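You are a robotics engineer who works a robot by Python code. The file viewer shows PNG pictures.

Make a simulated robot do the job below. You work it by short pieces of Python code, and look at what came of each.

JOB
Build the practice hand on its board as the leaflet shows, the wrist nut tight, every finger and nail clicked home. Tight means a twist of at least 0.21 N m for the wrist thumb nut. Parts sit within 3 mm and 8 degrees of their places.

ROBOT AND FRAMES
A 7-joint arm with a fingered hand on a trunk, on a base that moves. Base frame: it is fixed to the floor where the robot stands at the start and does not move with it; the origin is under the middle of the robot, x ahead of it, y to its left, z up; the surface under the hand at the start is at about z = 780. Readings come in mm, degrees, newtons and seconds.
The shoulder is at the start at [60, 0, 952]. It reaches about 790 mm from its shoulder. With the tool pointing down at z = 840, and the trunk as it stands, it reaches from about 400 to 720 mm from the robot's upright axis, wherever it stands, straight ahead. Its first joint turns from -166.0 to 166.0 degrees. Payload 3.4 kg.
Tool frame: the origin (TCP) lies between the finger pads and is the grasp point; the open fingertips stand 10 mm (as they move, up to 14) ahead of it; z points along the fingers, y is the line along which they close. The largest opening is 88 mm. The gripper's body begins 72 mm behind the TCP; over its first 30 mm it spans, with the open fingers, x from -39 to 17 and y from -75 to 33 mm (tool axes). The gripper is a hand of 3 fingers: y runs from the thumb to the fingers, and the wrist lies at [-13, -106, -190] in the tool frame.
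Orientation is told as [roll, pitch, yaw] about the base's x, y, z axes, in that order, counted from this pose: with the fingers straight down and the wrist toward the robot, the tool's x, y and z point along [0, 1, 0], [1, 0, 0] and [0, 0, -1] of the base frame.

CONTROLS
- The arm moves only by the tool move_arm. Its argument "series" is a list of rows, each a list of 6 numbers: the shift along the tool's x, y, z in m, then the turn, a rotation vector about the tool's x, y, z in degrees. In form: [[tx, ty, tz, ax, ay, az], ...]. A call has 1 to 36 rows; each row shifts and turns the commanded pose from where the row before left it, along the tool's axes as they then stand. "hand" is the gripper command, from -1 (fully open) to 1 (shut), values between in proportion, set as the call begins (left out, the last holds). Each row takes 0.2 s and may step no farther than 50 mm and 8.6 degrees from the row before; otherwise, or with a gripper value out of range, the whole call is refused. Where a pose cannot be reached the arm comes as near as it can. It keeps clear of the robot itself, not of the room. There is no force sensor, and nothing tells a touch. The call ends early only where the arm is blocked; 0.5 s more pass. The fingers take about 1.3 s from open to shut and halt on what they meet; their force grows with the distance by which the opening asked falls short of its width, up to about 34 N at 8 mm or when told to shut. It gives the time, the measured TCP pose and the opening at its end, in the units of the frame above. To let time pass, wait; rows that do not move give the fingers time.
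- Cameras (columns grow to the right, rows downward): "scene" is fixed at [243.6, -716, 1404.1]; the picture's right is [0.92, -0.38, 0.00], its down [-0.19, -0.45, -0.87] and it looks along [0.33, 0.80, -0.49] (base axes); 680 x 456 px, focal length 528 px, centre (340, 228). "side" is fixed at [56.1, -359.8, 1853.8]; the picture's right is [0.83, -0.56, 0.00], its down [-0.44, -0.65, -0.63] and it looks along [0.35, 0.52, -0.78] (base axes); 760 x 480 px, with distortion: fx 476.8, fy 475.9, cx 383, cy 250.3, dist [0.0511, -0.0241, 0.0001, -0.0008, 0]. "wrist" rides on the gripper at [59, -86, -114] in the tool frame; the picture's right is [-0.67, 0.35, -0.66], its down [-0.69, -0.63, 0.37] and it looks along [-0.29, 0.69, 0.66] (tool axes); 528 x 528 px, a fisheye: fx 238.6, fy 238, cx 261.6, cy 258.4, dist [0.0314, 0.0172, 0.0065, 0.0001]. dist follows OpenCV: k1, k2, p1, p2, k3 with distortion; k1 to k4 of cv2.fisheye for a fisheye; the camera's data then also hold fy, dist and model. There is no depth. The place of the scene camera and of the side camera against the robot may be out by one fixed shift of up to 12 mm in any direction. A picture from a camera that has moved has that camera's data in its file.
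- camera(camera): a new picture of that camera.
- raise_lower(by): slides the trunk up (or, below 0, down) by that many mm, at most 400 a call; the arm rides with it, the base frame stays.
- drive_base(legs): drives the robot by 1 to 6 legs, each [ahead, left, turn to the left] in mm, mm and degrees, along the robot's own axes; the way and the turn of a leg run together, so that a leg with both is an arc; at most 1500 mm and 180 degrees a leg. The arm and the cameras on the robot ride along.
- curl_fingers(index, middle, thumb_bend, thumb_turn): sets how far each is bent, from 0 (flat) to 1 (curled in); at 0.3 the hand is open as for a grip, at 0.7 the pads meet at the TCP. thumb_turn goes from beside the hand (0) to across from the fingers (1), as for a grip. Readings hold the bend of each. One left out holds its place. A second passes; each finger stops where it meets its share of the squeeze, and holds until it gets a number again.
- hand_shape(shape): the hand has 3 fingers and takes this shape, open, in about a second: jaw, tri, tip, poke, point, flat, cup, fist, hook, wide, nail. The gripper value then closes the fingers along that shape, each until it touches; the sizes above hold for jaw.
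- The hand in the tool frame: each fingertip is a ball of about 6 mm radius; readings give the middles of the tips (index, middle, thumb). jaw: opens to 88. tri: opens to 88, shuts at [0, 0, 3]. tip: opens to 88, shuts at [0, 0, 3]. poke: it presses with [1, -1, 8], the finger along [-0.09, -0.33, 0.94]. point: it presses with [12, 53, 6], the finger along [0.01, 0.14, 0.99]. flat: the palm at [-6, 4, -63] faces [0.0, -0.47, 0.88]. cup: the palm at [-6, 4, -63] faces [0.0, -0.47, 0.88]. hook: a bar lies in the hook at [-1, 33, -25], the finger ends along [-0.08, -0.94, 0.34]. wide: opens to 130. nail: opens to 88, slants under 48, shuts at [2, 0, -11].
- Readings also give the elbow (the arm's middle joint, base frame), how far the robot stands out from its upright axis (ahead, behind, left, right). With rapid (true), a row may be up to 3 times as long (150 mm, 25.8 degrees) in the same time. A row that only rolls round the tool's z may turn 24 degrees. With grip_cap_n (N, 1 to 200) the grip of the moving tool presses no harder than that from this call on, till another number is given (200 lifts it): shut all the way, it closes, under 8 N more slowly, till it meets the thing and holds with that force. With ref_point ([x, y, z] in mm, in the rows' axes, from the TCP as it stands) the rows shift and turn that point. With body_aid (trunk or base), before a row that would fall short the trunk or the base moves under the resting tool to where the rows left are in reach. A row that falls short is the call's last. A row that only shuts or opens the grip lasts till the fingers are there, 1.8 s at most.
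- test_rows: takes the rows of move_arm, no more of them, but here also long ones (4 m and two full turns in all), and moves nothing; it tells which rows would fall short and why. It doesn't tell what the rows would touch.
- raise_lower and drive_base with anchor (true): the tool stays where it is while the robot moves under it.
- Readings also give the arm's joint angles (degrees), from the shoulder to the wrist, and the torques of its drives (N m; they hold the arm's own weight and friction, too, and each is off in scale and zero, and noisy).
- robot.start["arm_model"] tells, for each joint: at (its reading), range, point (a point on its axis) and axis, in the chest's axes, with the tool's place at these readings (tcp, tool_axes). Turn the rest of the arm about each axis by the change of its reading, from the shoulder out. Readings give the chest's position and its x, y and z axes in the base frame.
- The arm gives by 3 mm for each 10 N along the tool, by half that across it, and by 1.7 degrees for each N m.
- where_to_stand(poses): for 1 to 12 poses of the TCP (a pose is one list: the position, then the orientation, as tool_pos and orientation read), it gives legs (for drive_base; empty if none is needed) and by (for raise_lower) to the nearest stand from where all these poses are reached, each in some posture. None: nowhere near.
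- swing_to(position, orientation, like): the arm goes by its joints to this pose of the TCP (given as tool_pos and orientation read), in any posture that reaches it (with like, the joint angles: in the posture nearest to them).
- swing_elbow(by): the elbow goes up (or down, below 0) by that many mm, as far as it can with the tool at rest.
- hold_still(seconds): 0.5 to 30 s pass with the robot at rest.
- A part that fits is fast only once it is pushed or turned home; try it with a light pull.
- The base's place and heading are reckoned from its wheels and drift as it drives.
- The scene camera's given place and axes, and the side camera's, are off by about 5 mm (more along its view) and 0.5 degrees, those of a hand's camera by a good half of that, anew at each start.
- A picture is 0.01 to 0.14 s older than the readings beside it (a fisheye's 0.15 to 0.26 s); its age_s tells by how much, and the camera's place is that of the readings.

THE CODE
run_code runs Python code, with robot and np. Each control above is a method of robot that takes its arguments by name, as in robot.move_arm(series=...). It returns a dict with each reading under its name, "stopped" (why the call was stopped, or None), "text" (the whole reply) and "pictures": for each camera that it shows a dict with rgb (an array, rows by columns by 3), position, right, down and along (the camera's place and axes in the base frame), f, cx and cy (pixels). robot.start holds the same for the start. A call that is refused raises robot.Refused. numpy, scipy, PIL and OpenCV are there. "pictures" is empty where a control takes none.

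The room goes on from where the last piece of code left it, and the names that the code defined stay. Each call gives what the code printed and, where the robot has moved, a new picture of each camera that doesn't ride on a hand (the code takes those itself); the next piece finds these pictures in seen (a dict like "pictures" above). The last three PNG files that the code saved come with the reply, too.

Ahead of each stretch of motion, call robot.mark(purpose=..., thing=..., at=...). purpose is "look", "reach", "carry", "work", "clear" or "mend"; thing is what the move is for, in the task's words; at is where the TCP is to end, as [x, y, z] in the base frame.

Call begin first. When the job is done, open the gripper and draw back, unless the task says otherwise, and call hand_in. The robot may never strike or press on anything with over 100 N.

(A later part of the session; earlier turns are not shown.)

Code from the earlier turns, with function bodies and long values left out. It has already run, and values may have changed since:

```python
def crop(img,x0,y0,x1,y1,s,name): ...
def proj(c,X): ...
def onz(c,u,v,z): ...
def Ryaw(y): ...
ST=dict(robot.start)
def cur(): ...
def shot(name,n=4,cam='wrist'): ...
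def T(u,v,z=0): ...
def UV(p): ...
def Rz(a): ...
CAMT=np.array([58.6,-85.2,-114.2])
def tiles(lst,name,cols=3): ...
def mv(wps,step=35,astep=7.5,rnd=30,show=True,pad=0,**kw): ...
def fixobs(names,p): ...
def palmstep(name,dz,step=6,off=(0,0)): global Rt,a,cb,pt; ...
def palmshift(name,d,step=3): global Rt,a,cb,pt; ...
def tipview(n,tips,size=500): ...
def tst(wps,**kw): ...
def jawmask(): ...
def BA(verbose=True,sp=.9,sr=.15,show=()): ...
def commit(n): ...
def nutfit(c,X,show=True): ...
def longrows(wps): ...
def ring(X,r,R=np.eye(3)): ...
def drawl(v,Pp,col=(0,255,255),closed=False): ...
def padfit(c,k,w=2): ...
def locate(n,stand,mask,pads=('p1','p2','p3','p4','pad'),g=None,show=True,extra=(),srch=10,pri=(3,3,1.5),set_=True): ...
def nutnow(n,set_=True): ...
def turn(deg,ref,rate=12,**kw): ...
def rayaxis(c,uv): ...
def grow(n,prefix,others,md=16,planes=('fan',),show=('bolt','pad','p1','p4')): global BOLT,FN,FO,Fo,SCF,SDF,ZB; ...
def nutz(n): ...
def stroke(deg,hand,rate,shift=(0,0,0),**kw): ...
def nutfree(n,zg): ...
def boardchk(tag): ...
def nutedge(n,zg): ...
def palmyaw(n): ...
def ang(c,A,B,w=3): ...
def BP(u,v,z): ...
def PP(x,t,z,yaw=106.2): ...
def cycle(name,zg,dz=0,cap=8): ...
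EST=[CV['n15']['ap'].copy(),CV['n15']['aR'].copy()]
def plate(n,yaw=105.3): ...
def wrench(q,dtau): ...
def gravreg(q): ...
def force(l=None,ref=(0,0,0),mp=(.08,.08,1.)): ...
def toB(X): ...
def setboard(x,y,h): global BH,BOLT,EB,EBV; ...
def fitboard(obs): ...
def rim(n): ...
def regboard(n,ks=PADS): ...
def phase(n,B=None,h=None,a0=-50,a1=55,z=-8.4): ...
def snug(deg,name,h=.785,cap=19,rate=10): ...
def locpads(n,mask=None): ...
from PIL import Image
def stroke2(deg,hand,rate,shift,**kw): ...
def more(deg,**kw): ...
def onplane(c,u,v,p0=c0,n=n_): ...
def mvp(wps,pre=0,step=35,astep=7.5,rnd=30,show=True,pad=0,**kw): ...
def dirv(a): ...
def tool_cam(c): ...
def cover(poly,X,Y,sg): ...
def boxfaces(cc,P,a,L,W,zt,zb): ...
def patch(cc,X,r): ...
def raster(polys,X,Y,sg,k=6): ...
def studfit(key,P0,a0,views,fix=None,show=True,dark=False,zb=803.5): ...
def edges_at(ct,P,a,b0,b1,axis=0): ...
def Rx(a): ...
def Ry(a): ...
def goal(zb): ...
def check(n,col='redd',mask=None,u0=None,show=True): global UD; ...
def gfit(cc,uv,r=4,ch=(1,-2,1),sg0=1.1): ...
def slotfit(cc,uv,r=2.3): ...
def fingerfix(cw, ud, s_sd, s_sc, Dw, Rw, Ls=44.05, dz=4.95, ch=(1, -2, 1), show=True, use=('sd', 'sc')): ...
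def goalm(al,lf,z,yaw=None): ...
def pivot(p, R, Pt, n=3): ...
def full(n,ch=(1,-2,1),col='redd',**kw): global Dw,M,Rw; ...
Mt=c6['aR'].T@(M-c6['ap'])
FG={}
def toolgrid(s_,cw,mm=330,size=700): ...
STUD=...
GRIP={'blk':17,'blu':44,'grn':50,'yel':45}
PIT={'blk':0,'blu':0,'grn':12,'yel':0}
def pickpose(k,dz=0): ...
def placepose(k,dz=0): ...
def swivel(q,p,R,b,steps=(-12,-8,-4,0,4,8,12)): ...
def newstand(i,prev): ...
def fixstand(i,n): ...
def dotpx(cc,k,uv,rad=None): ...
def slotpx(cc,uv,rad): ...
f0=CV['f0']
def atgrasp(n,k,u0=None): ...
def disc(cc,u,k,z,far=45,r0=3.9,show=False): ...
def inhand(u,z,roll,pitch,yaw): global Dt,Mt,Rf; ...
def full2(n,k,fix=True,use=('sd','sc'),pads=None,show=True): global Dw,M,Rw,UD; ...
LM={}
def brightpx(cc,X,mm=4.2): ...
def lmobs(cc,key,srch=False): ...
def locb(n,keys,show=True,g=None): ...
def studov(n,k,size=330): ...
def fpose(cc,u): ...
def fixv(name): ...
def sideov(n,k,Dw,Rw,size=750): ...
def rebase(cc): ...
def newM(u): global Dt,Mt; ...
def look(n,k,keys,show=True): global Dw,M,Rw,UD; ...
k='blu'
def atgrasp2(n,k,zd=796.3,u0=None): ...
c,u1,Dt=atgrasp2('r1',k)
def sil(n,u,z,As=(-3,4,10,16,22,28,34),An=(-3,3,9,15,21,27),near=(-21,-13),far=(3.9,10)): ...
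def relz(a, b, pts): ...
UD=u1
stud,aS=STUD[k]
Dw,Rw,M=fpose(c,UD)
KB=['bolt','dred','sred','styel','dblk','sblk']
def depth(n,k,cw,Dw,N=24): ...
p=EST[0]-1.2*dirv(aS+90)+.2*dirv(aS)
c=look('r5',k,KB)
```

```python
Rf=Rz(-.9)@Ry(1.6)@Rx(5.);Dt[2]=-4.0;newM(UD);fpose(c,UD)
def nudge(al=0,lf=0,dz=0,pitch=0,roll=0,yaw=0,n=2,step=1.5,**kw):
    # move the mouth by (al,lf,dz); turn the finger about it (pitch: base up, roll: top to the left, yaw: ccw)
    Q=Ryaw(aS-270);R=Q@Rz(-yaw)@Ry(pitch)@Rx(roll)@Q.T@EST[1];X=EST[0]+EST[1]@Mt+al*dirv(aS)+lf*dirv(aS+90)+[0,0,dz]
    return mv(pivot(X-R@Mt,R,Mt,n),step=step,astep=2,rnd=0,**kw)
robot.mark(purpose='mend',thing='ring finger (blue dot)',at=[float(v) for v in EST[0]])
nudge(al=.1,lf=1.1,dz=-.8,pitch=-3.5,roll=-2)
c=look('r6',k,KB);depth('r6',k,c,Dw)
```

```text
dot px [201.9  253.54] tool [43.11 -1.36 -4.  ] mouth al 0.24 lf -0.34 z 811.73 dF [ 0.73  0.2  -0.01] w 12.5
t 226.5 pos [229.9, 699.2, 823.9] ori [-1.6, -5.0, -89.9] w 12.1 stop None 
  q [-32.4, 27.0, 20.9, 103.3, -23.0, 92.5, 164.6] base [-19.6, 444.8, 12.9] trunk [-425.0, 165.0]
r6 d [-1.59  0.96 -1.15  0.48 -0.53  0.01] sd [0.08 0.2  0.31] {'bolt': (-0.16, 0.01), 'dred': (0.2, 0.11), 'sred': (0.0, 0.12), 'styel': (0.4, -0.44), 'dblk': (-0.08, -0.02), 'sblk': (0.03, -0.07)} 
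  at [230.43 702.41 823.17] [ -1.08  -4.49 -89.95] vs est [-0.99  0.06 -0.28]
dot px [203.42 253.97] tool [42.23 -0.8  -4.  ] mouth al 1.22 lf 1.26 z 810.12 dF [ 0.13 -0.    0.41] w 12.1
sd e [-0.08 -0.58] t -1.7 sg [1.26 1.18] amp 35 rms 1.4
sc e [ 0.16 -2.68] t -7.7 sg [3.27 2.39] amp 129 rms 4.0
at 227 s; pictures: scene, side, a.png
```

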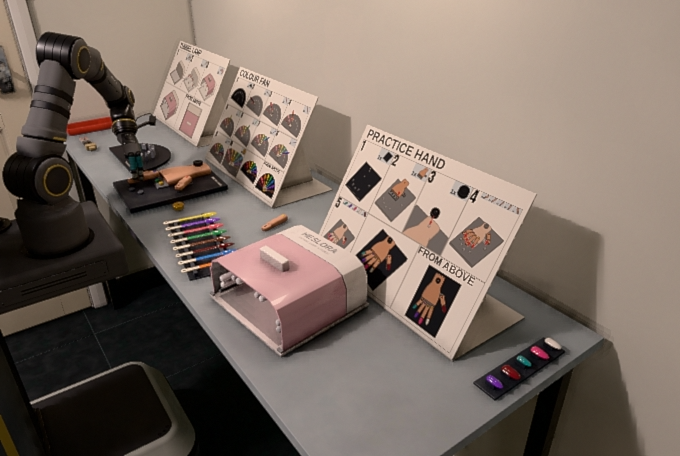

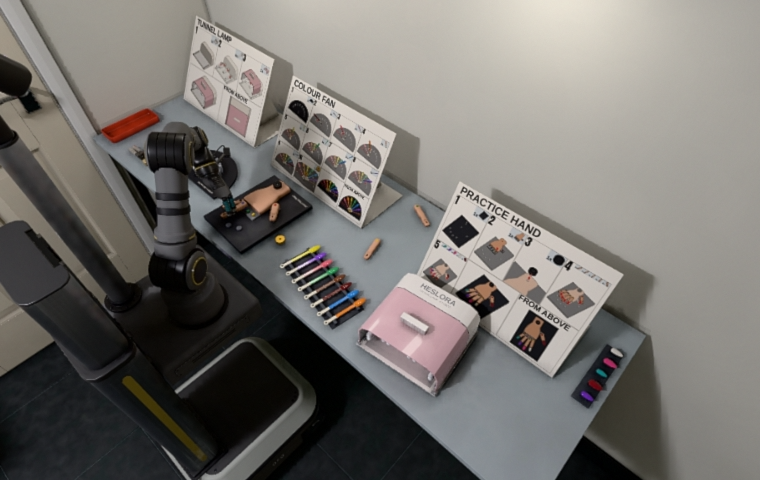

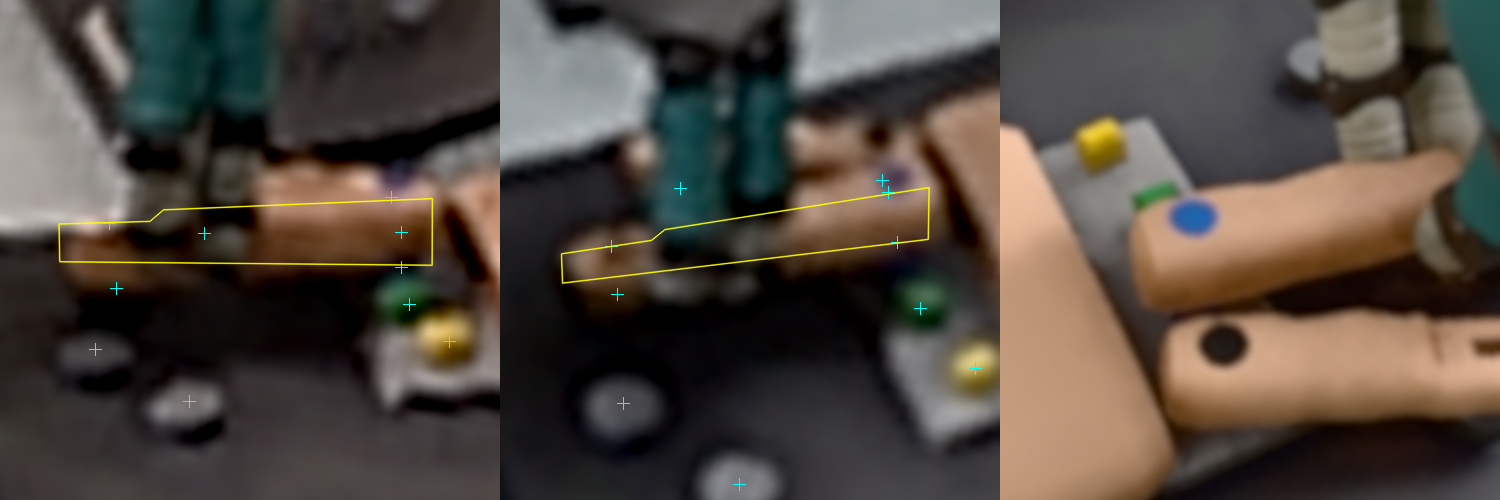

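```python
def sweep(pts,step=1.):
    p0=EST[0].copy();return mv([(p0+a*dirv(aS)+l*dirv(aS+90)+[0,0,z],EST[1]) for a,l,z in pts],step=step,rnd=0)
sweep([(0,1.4,0),(.4,1.4,0),(.4,-2.9,-.3),(-.35,-2.9,-.3),(-.35,.9,-.6),(0,-.6,-.6)])
Dt[2]=-5.6;Rf=Rz(-1.5)@Ry(3.7)@Rx(5.)
c=look('r7',k,KB);depth('r7',k,c,Dw)
```

```text
t 230.0 pos [229.6, 699.6, 822.0] ori [-1.6, -5.0, -89.9] w 12.0 stop None 
  q [-32.5, 27.2, 20.8, 103.2, -23.0, 92.5, 164.5] base [-19.6, 444.8, 12.9] trunk [-425.0, 165.0]
r7 d [-1.48  1.2  -0.55  0.02 -0.26 -0.04] sd [0.14 0.27 0.36] {'bolt': (-0.07, -0.05), 'dred': (0.21, 0.15), 'sred': (-0.19, 0.08), 'styel': (0.25, -0.23), 'dblk': (-0.53, 0.12), 'sblk': (2.06, -2.46)} 
  at [230.47 702.48 822.04] [ -1.34  -4.93 -89.97] vs est [-0.94 -0.48 -0.81]
dot px [204.67 253.54] tool [42.03 -1.13 -5.6 ] mouth al 0.82 lf 0.84 z 810.40 dF [1.09 0.33 0.22] w 12.0
sd e [-0.09 -0.39] t -1.2 sg [1.23 1.18] amp 34 rms 1.9
sc e [ 0.02 -2.79] t -8.1 sg [3.41 2.5 ] amp 133 rms 3.5
at 230 s; pictures: scene, side, a.png
```

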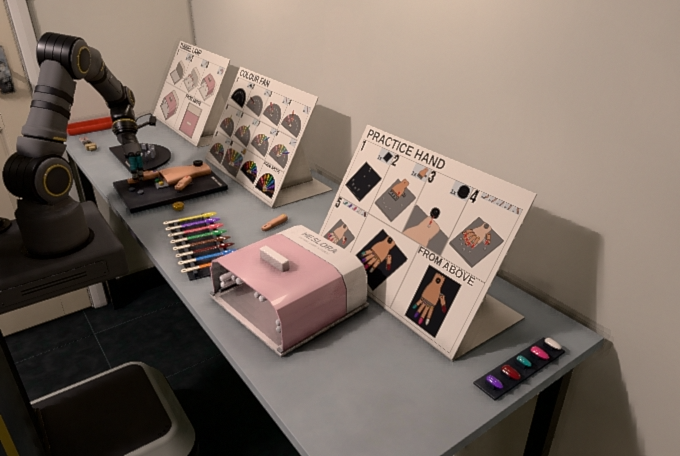

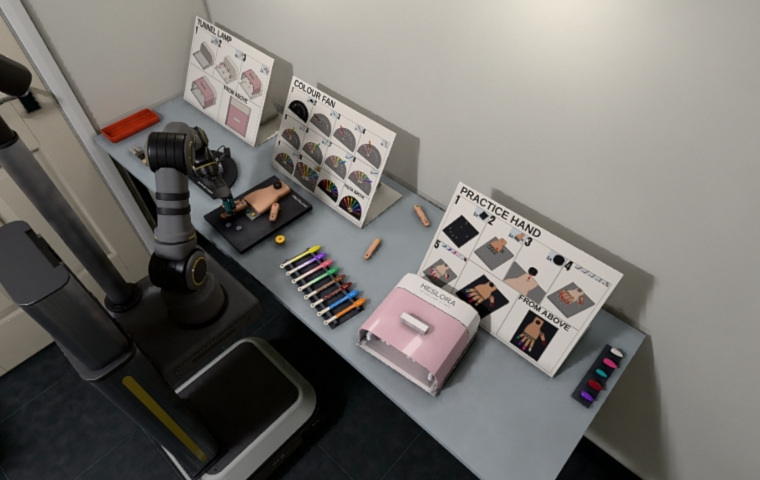

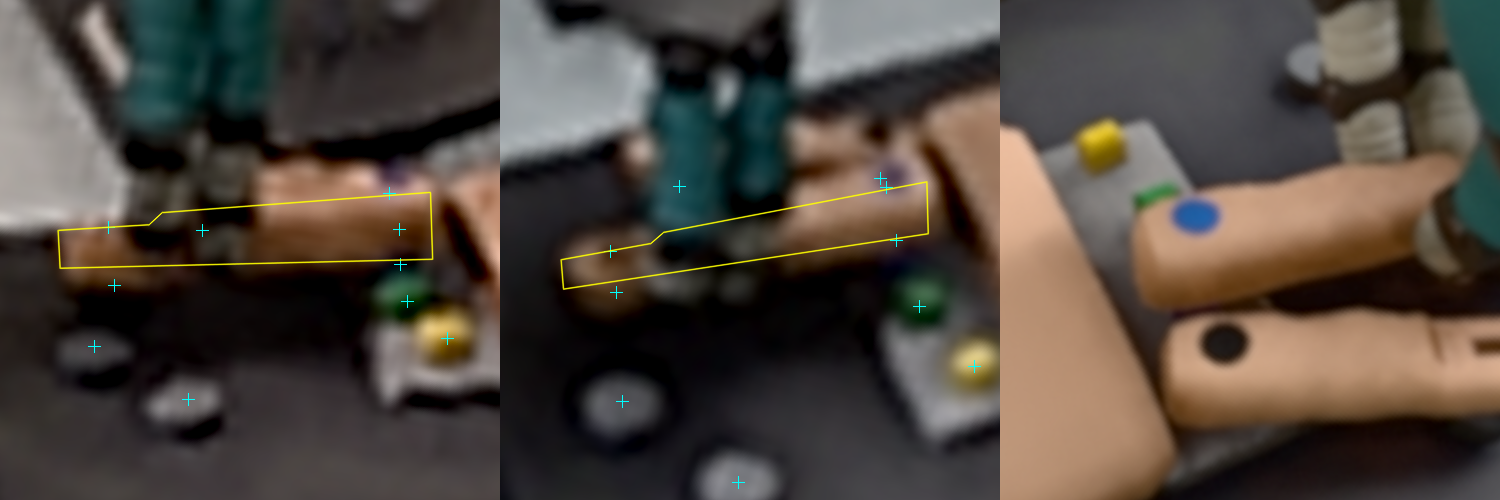

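```python
Dt[2]=-6.7;Rf=Rz(-1.)@Ry(5.2)@Rx(5.);newM(UD);fpose(c,UD)
nudge(al=1.2,lf=0,dz=-.3,pitch=-4.5,n=3,step=1.2)
KB=['bolt','dred','sred','styel','dblk']
c=look('r8',k,KB);depth('r8',k,c,Dw)
```

```text
dot px [204.67 253.54] tool [42.18 -1.97 -6.7 ] mouth al 0.20 lf -0.08 z 811.47 dF [1.09 0.33 0.22] w 12.0
t 231.3 pos [229.9, 699.5, 826.9] ori [-6.1, -5.0, -89.4] w 12.6 stop None 
  q [-31.0, 28.1, 20.9, 101.1, -21.2, 94.4, 160.3] base [-19.6, 444.8, 12.9] trunk [-425.0, 165.0]
r8 d [-0.22  1.25 -0.91  0.16 -0.43 -0.12] sd [0.08 0.25 0.38] {'bolt': (-0.11, -0.0), 'dred': (0.14, 0.15), 'sred': (-0.19, -0.04), 'styel': (0.43, -0.25), 'dblk': (-0.03, -0.03)} 
  at [231.06 703.33 825.87] [ -5.66  -4.84 -89.62] vs est [-0.11  0.37 -0.14]
dot px [204.53 252.58] tool [42.61 -1.53 -6.7 ] mouth al 0.09 lf -0.49 z 811.99 dF [-0.21 -0.14  0.11] w 12.6
sd e [0.24 0.5 ] t 1.6 sg [1.33 1.21] amp 40 rms 2.4
sc e [ 0.25 -0.19] t -0.6 sg [1.19 1.48] amp 33 rms 3.5
at 231 s; pictures: scene, side, a.png
```

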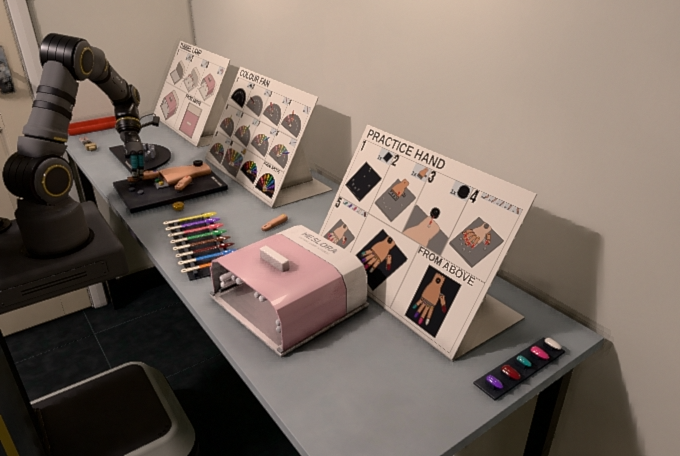

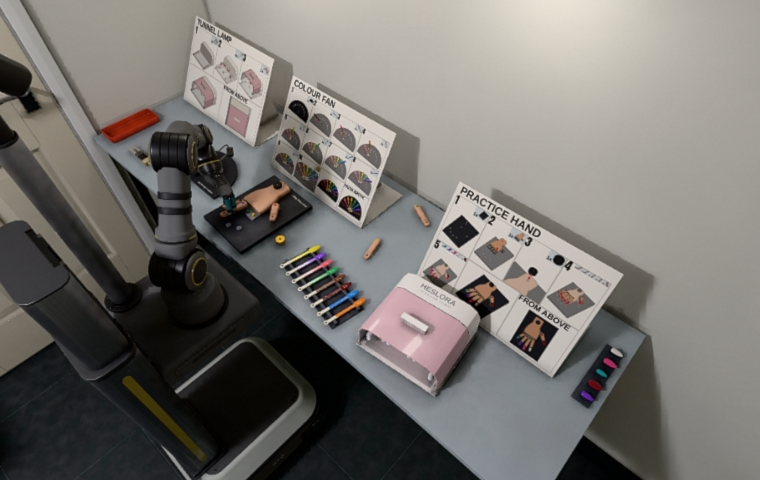

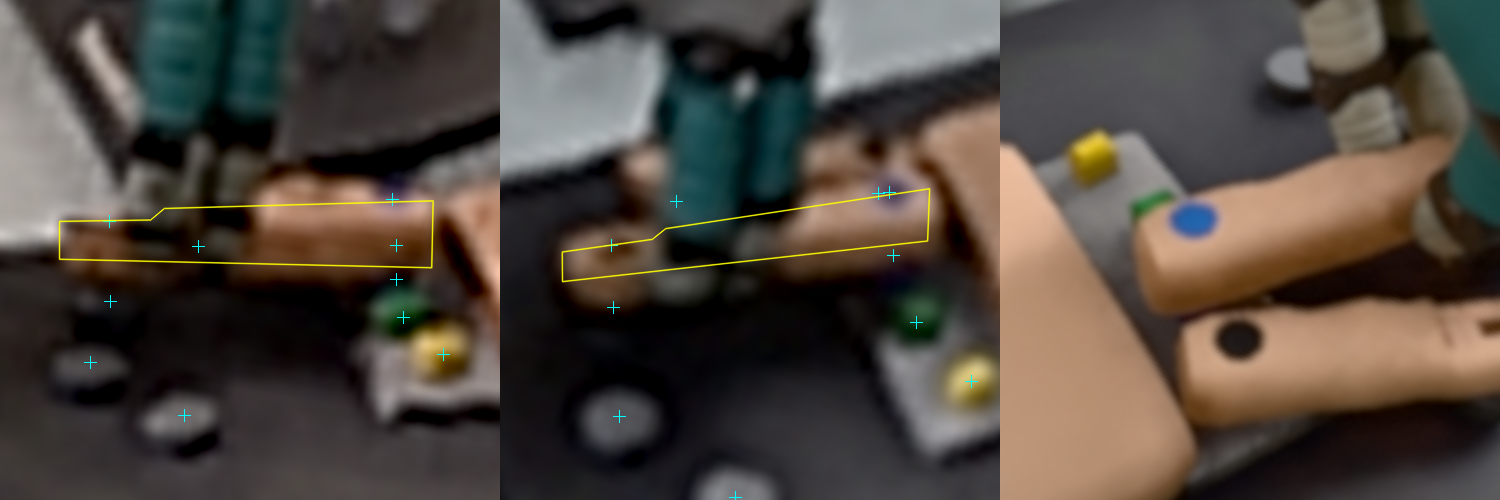

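```python
nudge(al=.5,lf=.2,dz=-2.5,n=1,step=1.2)
c=look('r9',k,KB);depth('r9',k,c,Dw)
```

```text
t 232.3 pos [230.0, 700.4, 823.3] ori [-6.1, -5.0, -89.4] w 12.5 stop None 
  q [-31.0, 28.4, 20.8, 101.3, -21.2, 94.1, 160.4] base [-19.6, 444.8, 12.9] trunk [-425.0, 165.0]
r9 d [-1.23  0.91 -0.14  0.18 -0.15  0.03] sd [0.07 0.23 0.32] {'bolt': (-0.04, -0.0), 'dred': (0.16, 0.17), 'sred': (-0.32, -0.15), 'styel': (0.29, -0.4), 'dblk': (-0.07, 0.01)} 
  at [230.41 703.01 823.49] [ -5.9   -4.81 -89.46] vs est [-0.26  0.26 -0.03]
dot px [203.89 252.4 ] tool [42.97 -1.77 -6.7 ] mouth al 0.44 lf -0.53 z 809.37 dF [ 0.06 -0.23 -0.45] w 12.5
sd e [0.33 0.56] t 1.8 sg [1.45 1.3 ] amp 37 rms 1.7
sc e [0.66 3.34] t 9.7 sg [2.46 3.29] amp 70 rms 3.8
at 232 s; pictures: scene, side, a.png
```

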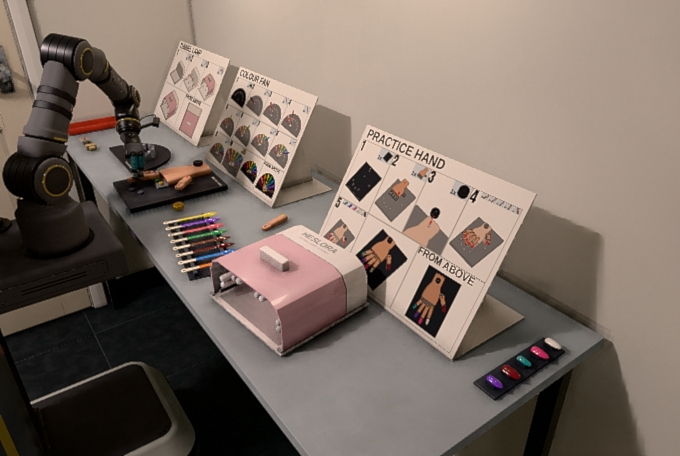

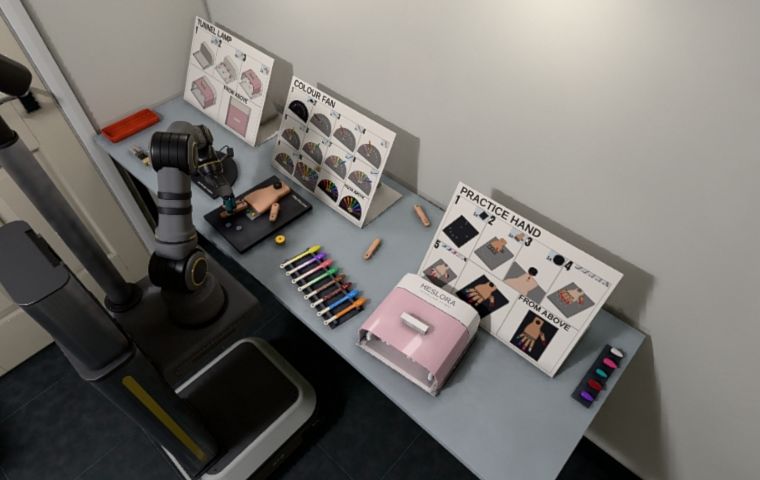

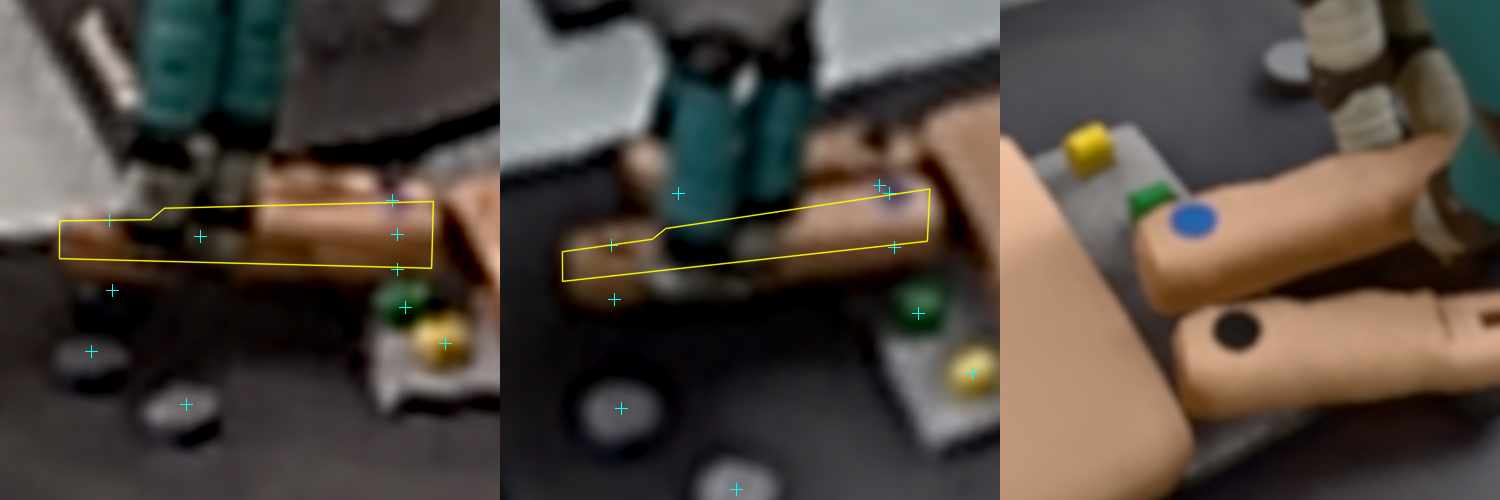

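```python
robot.mark(purpose='work',thing='ring finger (blue dot)',at=[float(v) for v in EST[0]-[0,0,6]])
nudge(al=0,lf=.1,dz=-5.5,n=1,step=2)
c=look('r10',k,KB);depth('r10',k,c,Dw);print(ST['fingertips'])
```

```text
t 233.5 pos [229.4, 701.5, 817.5] ori [-6.1, -5.0, -89.5] w 11.9 stop None 
  q [-31.2, 29.0, 20.7, 101.4, -21.3, 93.4, 160.7] base [-19.6, 444.8, 12.9] trunk [-425.0, 165.0]
r10 d [-0.93  0.38  0.14  0.13 -0.18  0.11] sd [0.07 0.23 0.3 ] {'bolt': (-0.07, -0.01), 'dred': (0.17, 0.15), 'sred': (-0.12, 0.01), 'styel': (0.1, -0.42), 'dblk': (-0.05, -0.01)} 
  at [230.41 702.82 818.17] [ -5.89  -4.85 -89.52] vs est [-0.26  0.17  0.16]
dot px [204.68 251.59] tool [42.91 -0.92 -6.7 ] mouth al 0.51 lf 0.55 z 804.13 dF [ 0.12 -0.47 -2.25] w 11.9
sd e [ 0.02 -0.22] t -0.6 sg [1.29 1.26] amp 35 rms 1.4
sc e [0.22 0.1 ] t 0.3 sg [1.19 1.56] amp 30 rms 2.4
[[5.9, 10.2, 4.0], [-10.2, 9.5, 2.8], [0.5, -12.9, 1.8]]
at 234 s; pictures: scene, side, a.png
```

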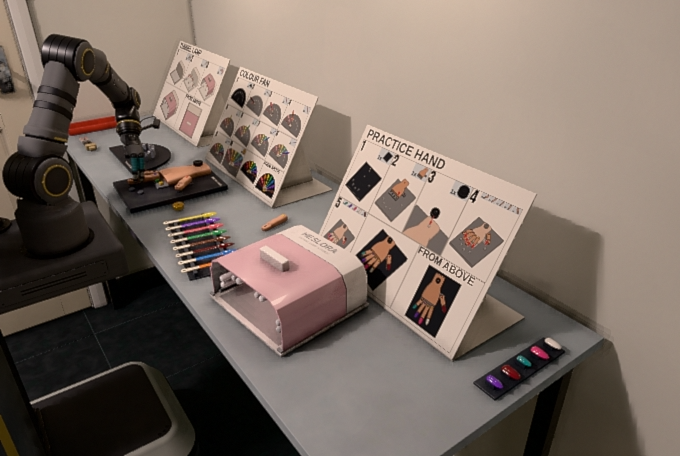

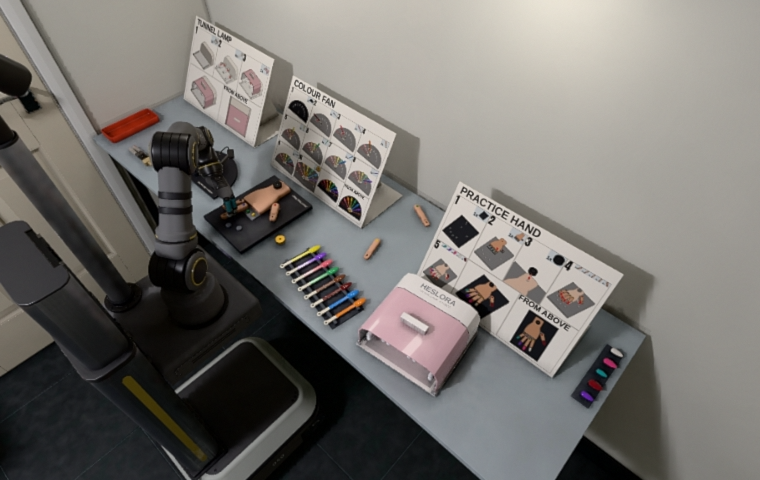

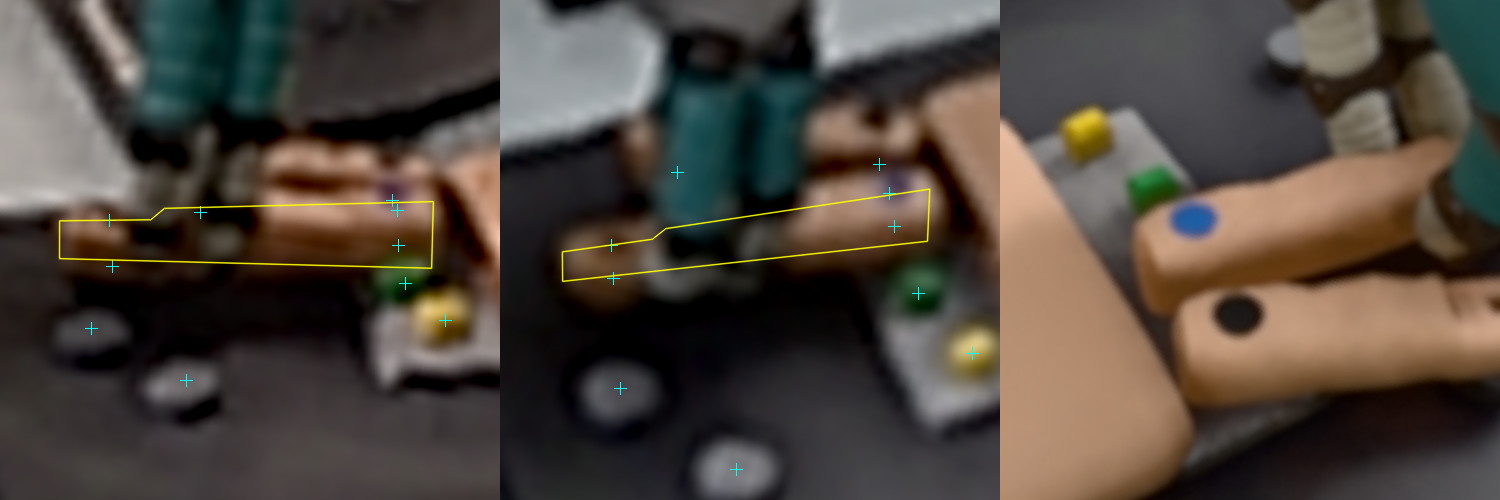

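```python
rebase(c)
Rp=Ryaw(aS-270);P0=EST[0].copy()
robot.mark(purpose='clear',thing='ring finger (blue dot)',at=[float(v) for v in P0+[0,0,20]])
mvp([(P0+1.0*dirv(aS+90)+[0,0,2],EST[1]),(P0+1.0*dirv(aS+90)+[0,0,20],EST[1])],pre=2,step=12,rnd=0,hand=.69)
Pp=np.r_[stud[:2],838]+5*dirv(aS)
robot.mark(purpose='work',thing='ring finger (blue dot)',at=[float(v) for v in Pp-[0,0,10]])
mv([(Pp+12*dirv(aS)+[0,0,3],Rp),(Pp,Rp)],step=16,rnd=6,hand=1,grip_cap_n=20)
shot('r11',8);c=locb('r11',['bolt','dred','sred','styel']);F0=force()[0];print(ST['fingertips'])
crop(c['rgb'],130,190,330,390,5,'/tmp/a.png')
for z in(820.3,821.3):print(onz(c,*disc(c,proj(c,np.r_[stud[:2],820.5]+1.1*dirv(aS)),'blu',z),z)-stud)
```

```text
t 235.7 pos [228.5, 698.8, 837.6] ori [-6.1, -4.9, -89.4] w 21.7 stop None 
  q [-30.9, 26.5, 20.8, 101.1, -20.6, 95.9, 159.4] base [-19.6, 444.8, 12.9] trunk [-425.0, 165.0]
t 237.1 pos [269.2, 702.1, 838.6] ori [0.0, -0.3, -89.1] w 0.0 stop None 
  q [-29.4, 25.1, 18.8, 100.8, -24.8, 90.0, 158.6] base [-19.6, 444.8, 12.9] trunk [-425.0, 165.0]
r11 d [-1.34  1.11 -0.96  0.11 -0.04 -0.08] sd [0.21 0.24 0.32] {'bolt': (-0.08, -0.0), 'dred': (0.14, 0.11), 'sred': (-0.05, -0.05), 'styel': (-0.03, -0.35)} 
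  at [269.83 705.1  837.01] [  0.    -0.22 -89.18] vs est [-0.32  0.22 -0.99]
[[4.9, 3.4, 4.2], [-9.7, 1.4, 3.0], [0.5, -5.8, 2.5]]
[-1.31 -0.23  8.  ]
[-0.92  0.43  9.  ]
at 237 s; pictures: scene, side, a.png
```

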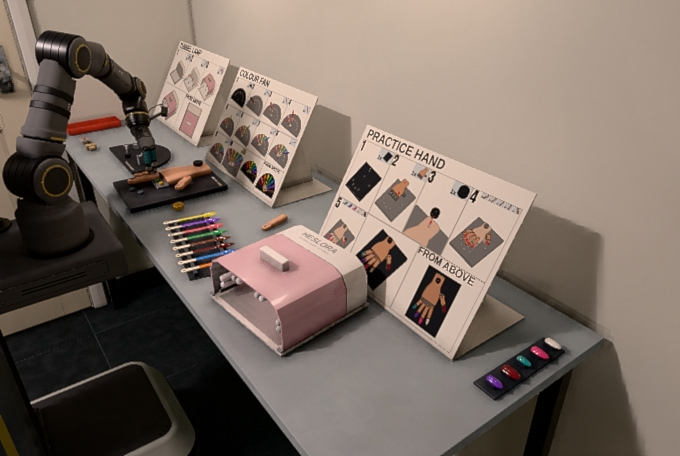

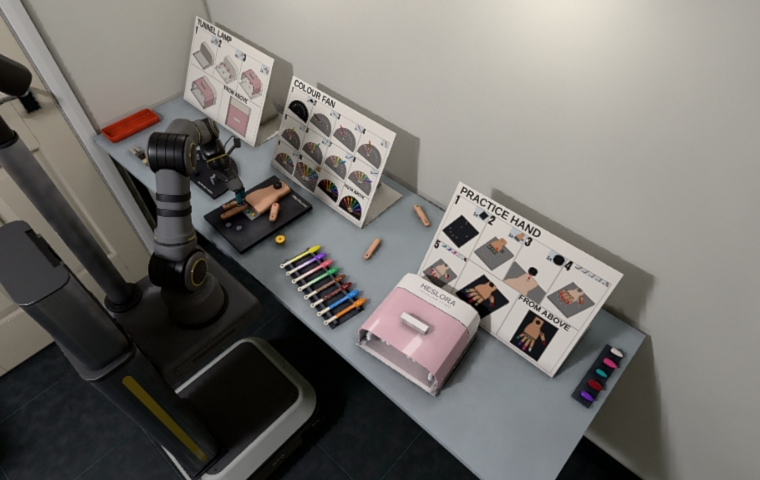

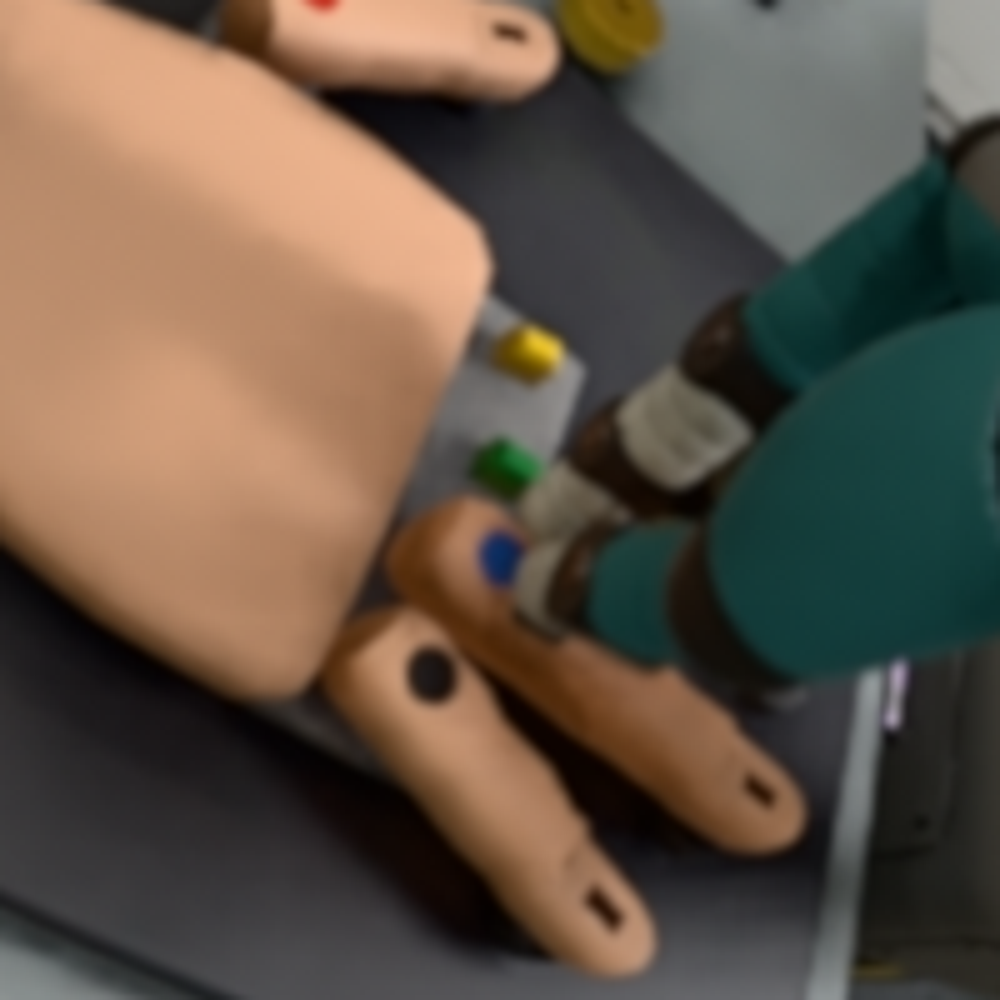

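```python
rebase(c);EST[1]=Rp
r=mv([(np.r_[Pp[:2],832]+1.2*dirv(aS+90),Rp),(np.r_[Pp[:2],823.5]+1.2*dirv(aS+90),Rp)],step=4,rnd=0)
print(force()[0]-F0,r['fingertips'])
shot('r12',8);c=locb('r12',['bolt','dred','sred','styel','dblk']);crop(c['rgb'],130,190,330,390,5,'/tmp/a.png')
```

```text
t 238.6 pos [269.9, 699.7, 829.7] ori [0.2, -0.3, -89.2] w 0.0 stop None 
  q [-29.5, 25.8, 18.5, 101.5, -25.3, 88.7, 159.2] base [-19.6, 444.8, 12.8] trunk [-425.0, 165.0]
[ -1.76   0.71 -11.87  -0.06  -0.05   0.15] [[4.8, -1.0, 1.8], [-10.7, 0.3, 1.7], [-2.2, 1.4, -0.8]]
r12 d [-1.31  0.79 -0.14  0.16  0.07  0.02] sd [0.1  0.13 0.2 ] {'bolt': (-0.0, 0.02), 'dred': (0.15, 0.03), 'sred': (-0.18, -0.07), 'styel': (-0.03, -0.41), 'dblk': (-0.05, 0.06)} 
  at [270.64 702.61 829.59] [  0.17  -0.16 -89.13] vs est [ 0.47 -1.07  6.09]
at 239 s; pictures: scene, side, a.png
```

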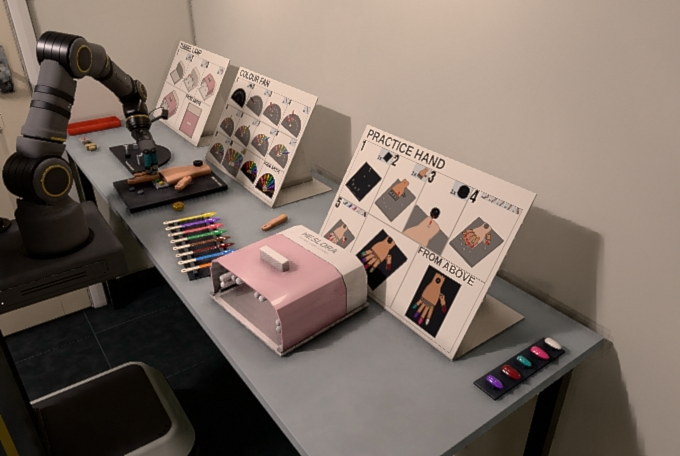

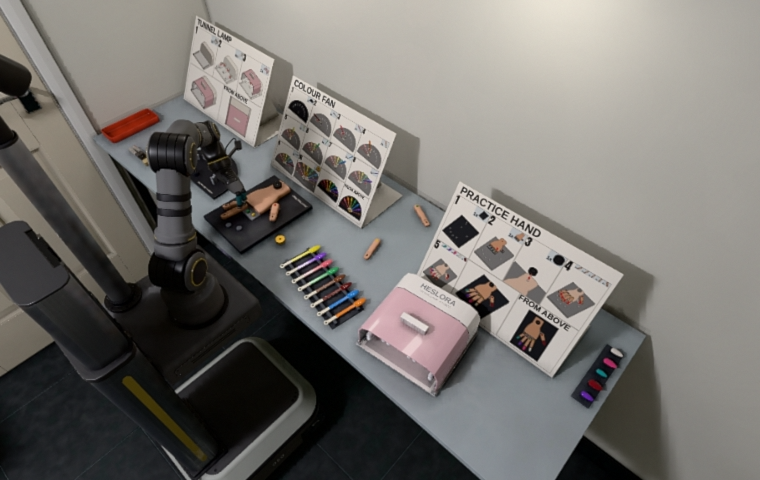

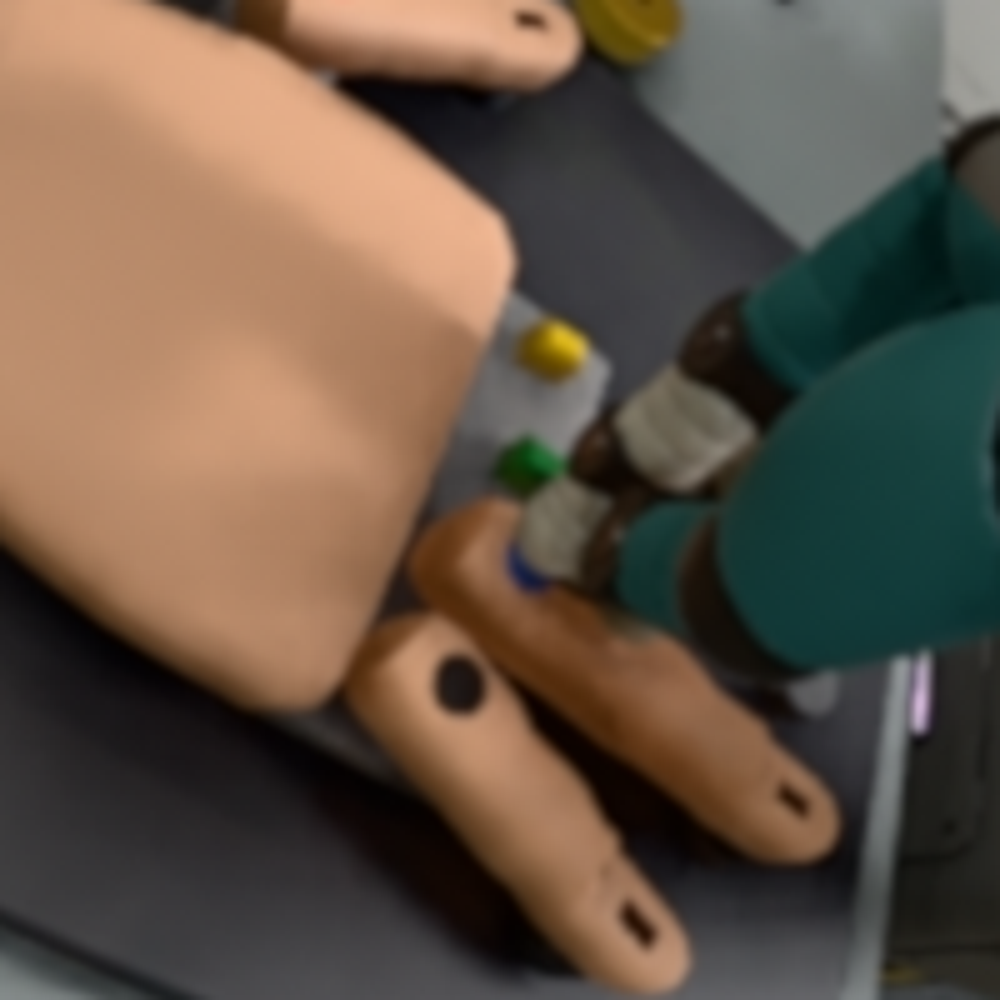

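```python
print([UV(onz(f0,*q,781)).round() for q in((70,83),(150,95),(205,108))],UV(onz(f0,55,231,783)),UV(onz(f0,255,231,783)),UV(onz(f0,209,133,783)))
k='grn';GRIP[k]=40;PIT[k]=11
d=FG[k];d['D']=np.array([719.8,428.6,796.2]);d['a']=257.3
p,R=pickpose(k,1.5);print(UV(p),UV(p+R@CAMT),UV(p+R@(CAMT+28*np.array([.29,-.69,-.66]))))
H=p+T(-8,-16,42)
wp=[(EST[0]+[0,0,35],EST[1]),(T(470,450,890),-65),(T(570,230,880),Ryaw(-20)@Ry(8)),(T(690,200,865),R),(H,R)]
tst(wp+[(p,R)],step=40,rnd=25)
```

```text
[array([846., 303., 781.]), array([850., 180., 781.]), array([852.,  69., 781.])] [620.47 326.39 783.  ] [590.34  79.57 783.  ] [777.32  88.57 783.  ]
[780.42 219.65 793.8 ] [719.14 288.8  917.08] [703.66 301.18 936.77]
19 every row is in reach
fingertips at the last pose, as now bent (base frame): [[711.0, 393.0, 792.0], [708.0, 378.0, 789.0], [711.0, 386.0, 792.0]]
at 239 s; pictures: scene, side
```

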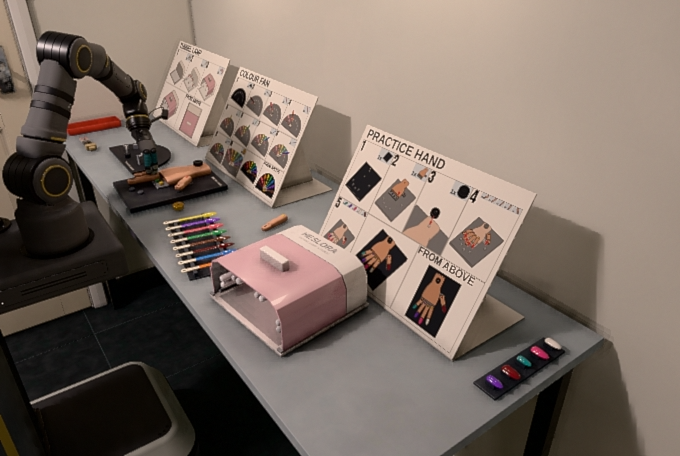

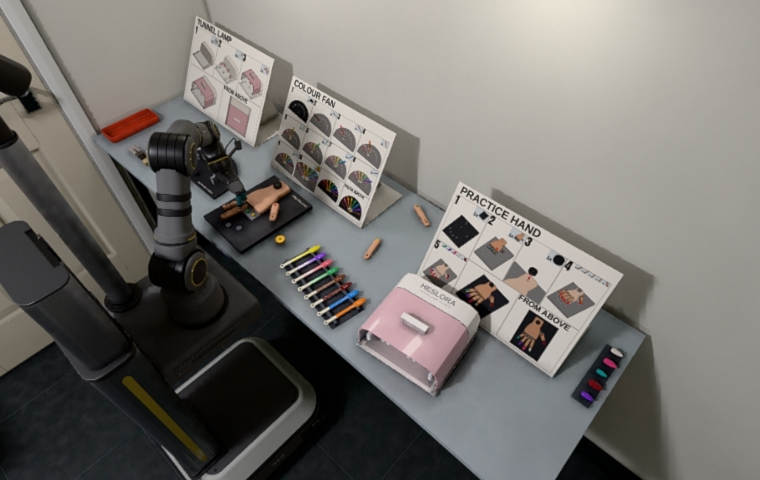

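```python
mv([(EST[0]+[0,0,-2.5],EST[1])],step=3);print(force()[0][:3]-F0[:3])
robot.mark(purpose='clear',thing='ring finger (blue dot)',at=[float(v) for v in EST[0]+[0,0,30]])
mv([(EST[0]+[0,0,32],EST[1])],step=22)
shot('r13',8);c=locb('r13',['bolt','dred','sred','styel','dblk']);rebase(c);crop(c['rgb'],100,170,320,390,5,'/tmp/b.png')
LM['dblu']=('dot',onz(c,*disc(c,proj(c,np.r_[stud[:2],820.4]+1.1*dirv(aS)),'blu',820.4),820.4),'blu');print(LM['dblu'][1]-stud)
EST[1]=Ryaw(ST['orientation'][2])
wp=[(T(470,450,890),-65),(T(570,230,880),Ryaw(-20)@Ry(8)),(T(690,200,865),R),(H,R)]
robot.mark(purpose='reach',thing='middle finger (green dot)',at=[float(v) for v in p])
mv(wp,step=40,rnd=25,hand=.42,grip_cap_n=14)
c,u,Dt=atgrasp2('g0',k)
Image.fromarray(c['rgb']).resize((1056,1056),Image.BICUBIC).save('/tmp/a.png')
```

```text
t 239.2 pos [269.9, 699.6, 829.6] ori [0.3, -0.3, -89.2] w 0.0 stop None 
  q [-29.6, 25.8, 18.5, 101.6, -25.3, 88.6, 159.3] base [-19.6, 444.8, 12.9] trunk [-425.0, 165.0]
[ -2.16  -0.08 -17.34]
t 240.2 pos [268.9, 700.7, 853.6] ori [-0.2, -0.1, -89.1] w 0.0 stop None 
  q [-29.4, 23.1, 18.6, 100.2, -24.2, 92.0, 157.2] base [-19.6, 444.8, 12.9] trunk [-425.0, 165.0]
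r13 d [-0.85  0.37 -1.9   0.23  0.06  0.  ] sd [0.15 0.15 0.24] {'bolt': (-0.07, -0.01), 'dred': (0.23, 0.12), 'sred': (-0.15, -0.25), 'styel': (0.04, -0.3), 'dblk': (-0.04, 0.04)} 
  at [270.48 703.45 852.54] [ -0.22   0.12 -89.13] vs est [ 0.31 -0.24 -0.46]
[-1.68 -0.54  8.1 ]
t 244.3 pos [706.1, 367.6, 836.6] ori [10.6, 0.3, -12.7] w 37.3 stop None 
  q [23.0, 69.3, -5.9, 25.4, 16.7, 48.8, -0.9] base [-19.6, 444.8, 12.9] trunk [-425.0, 165.0]
g0 n 0 [] med nan d [0. 0. 0. 0. 0. 0.] sd [3. 3. 1.] 
  at [707.74 369.54 837.11] [ 10.62   0.33 -12.74] vs est [ 0.93 -2.65  1.31]
disc r 3.70 rms 0.06 [720.53 429.22 796.3 ]
dot px [160.54 271.58] world [720.53 429.22 796.3 ] moved [0.73 0.62 0.1 ] in tool [52.47 -0.46 51.36] F [ 0.1   0.37 -0.11] [[5.3, 23.9, 3.3], [-9.5, 25.1, 3.6], [-0.3, -24.8, 2.5]] z reads 836.6 837.1074555055959
at 244 s; pictures: scene, side, b.png, a.png
```

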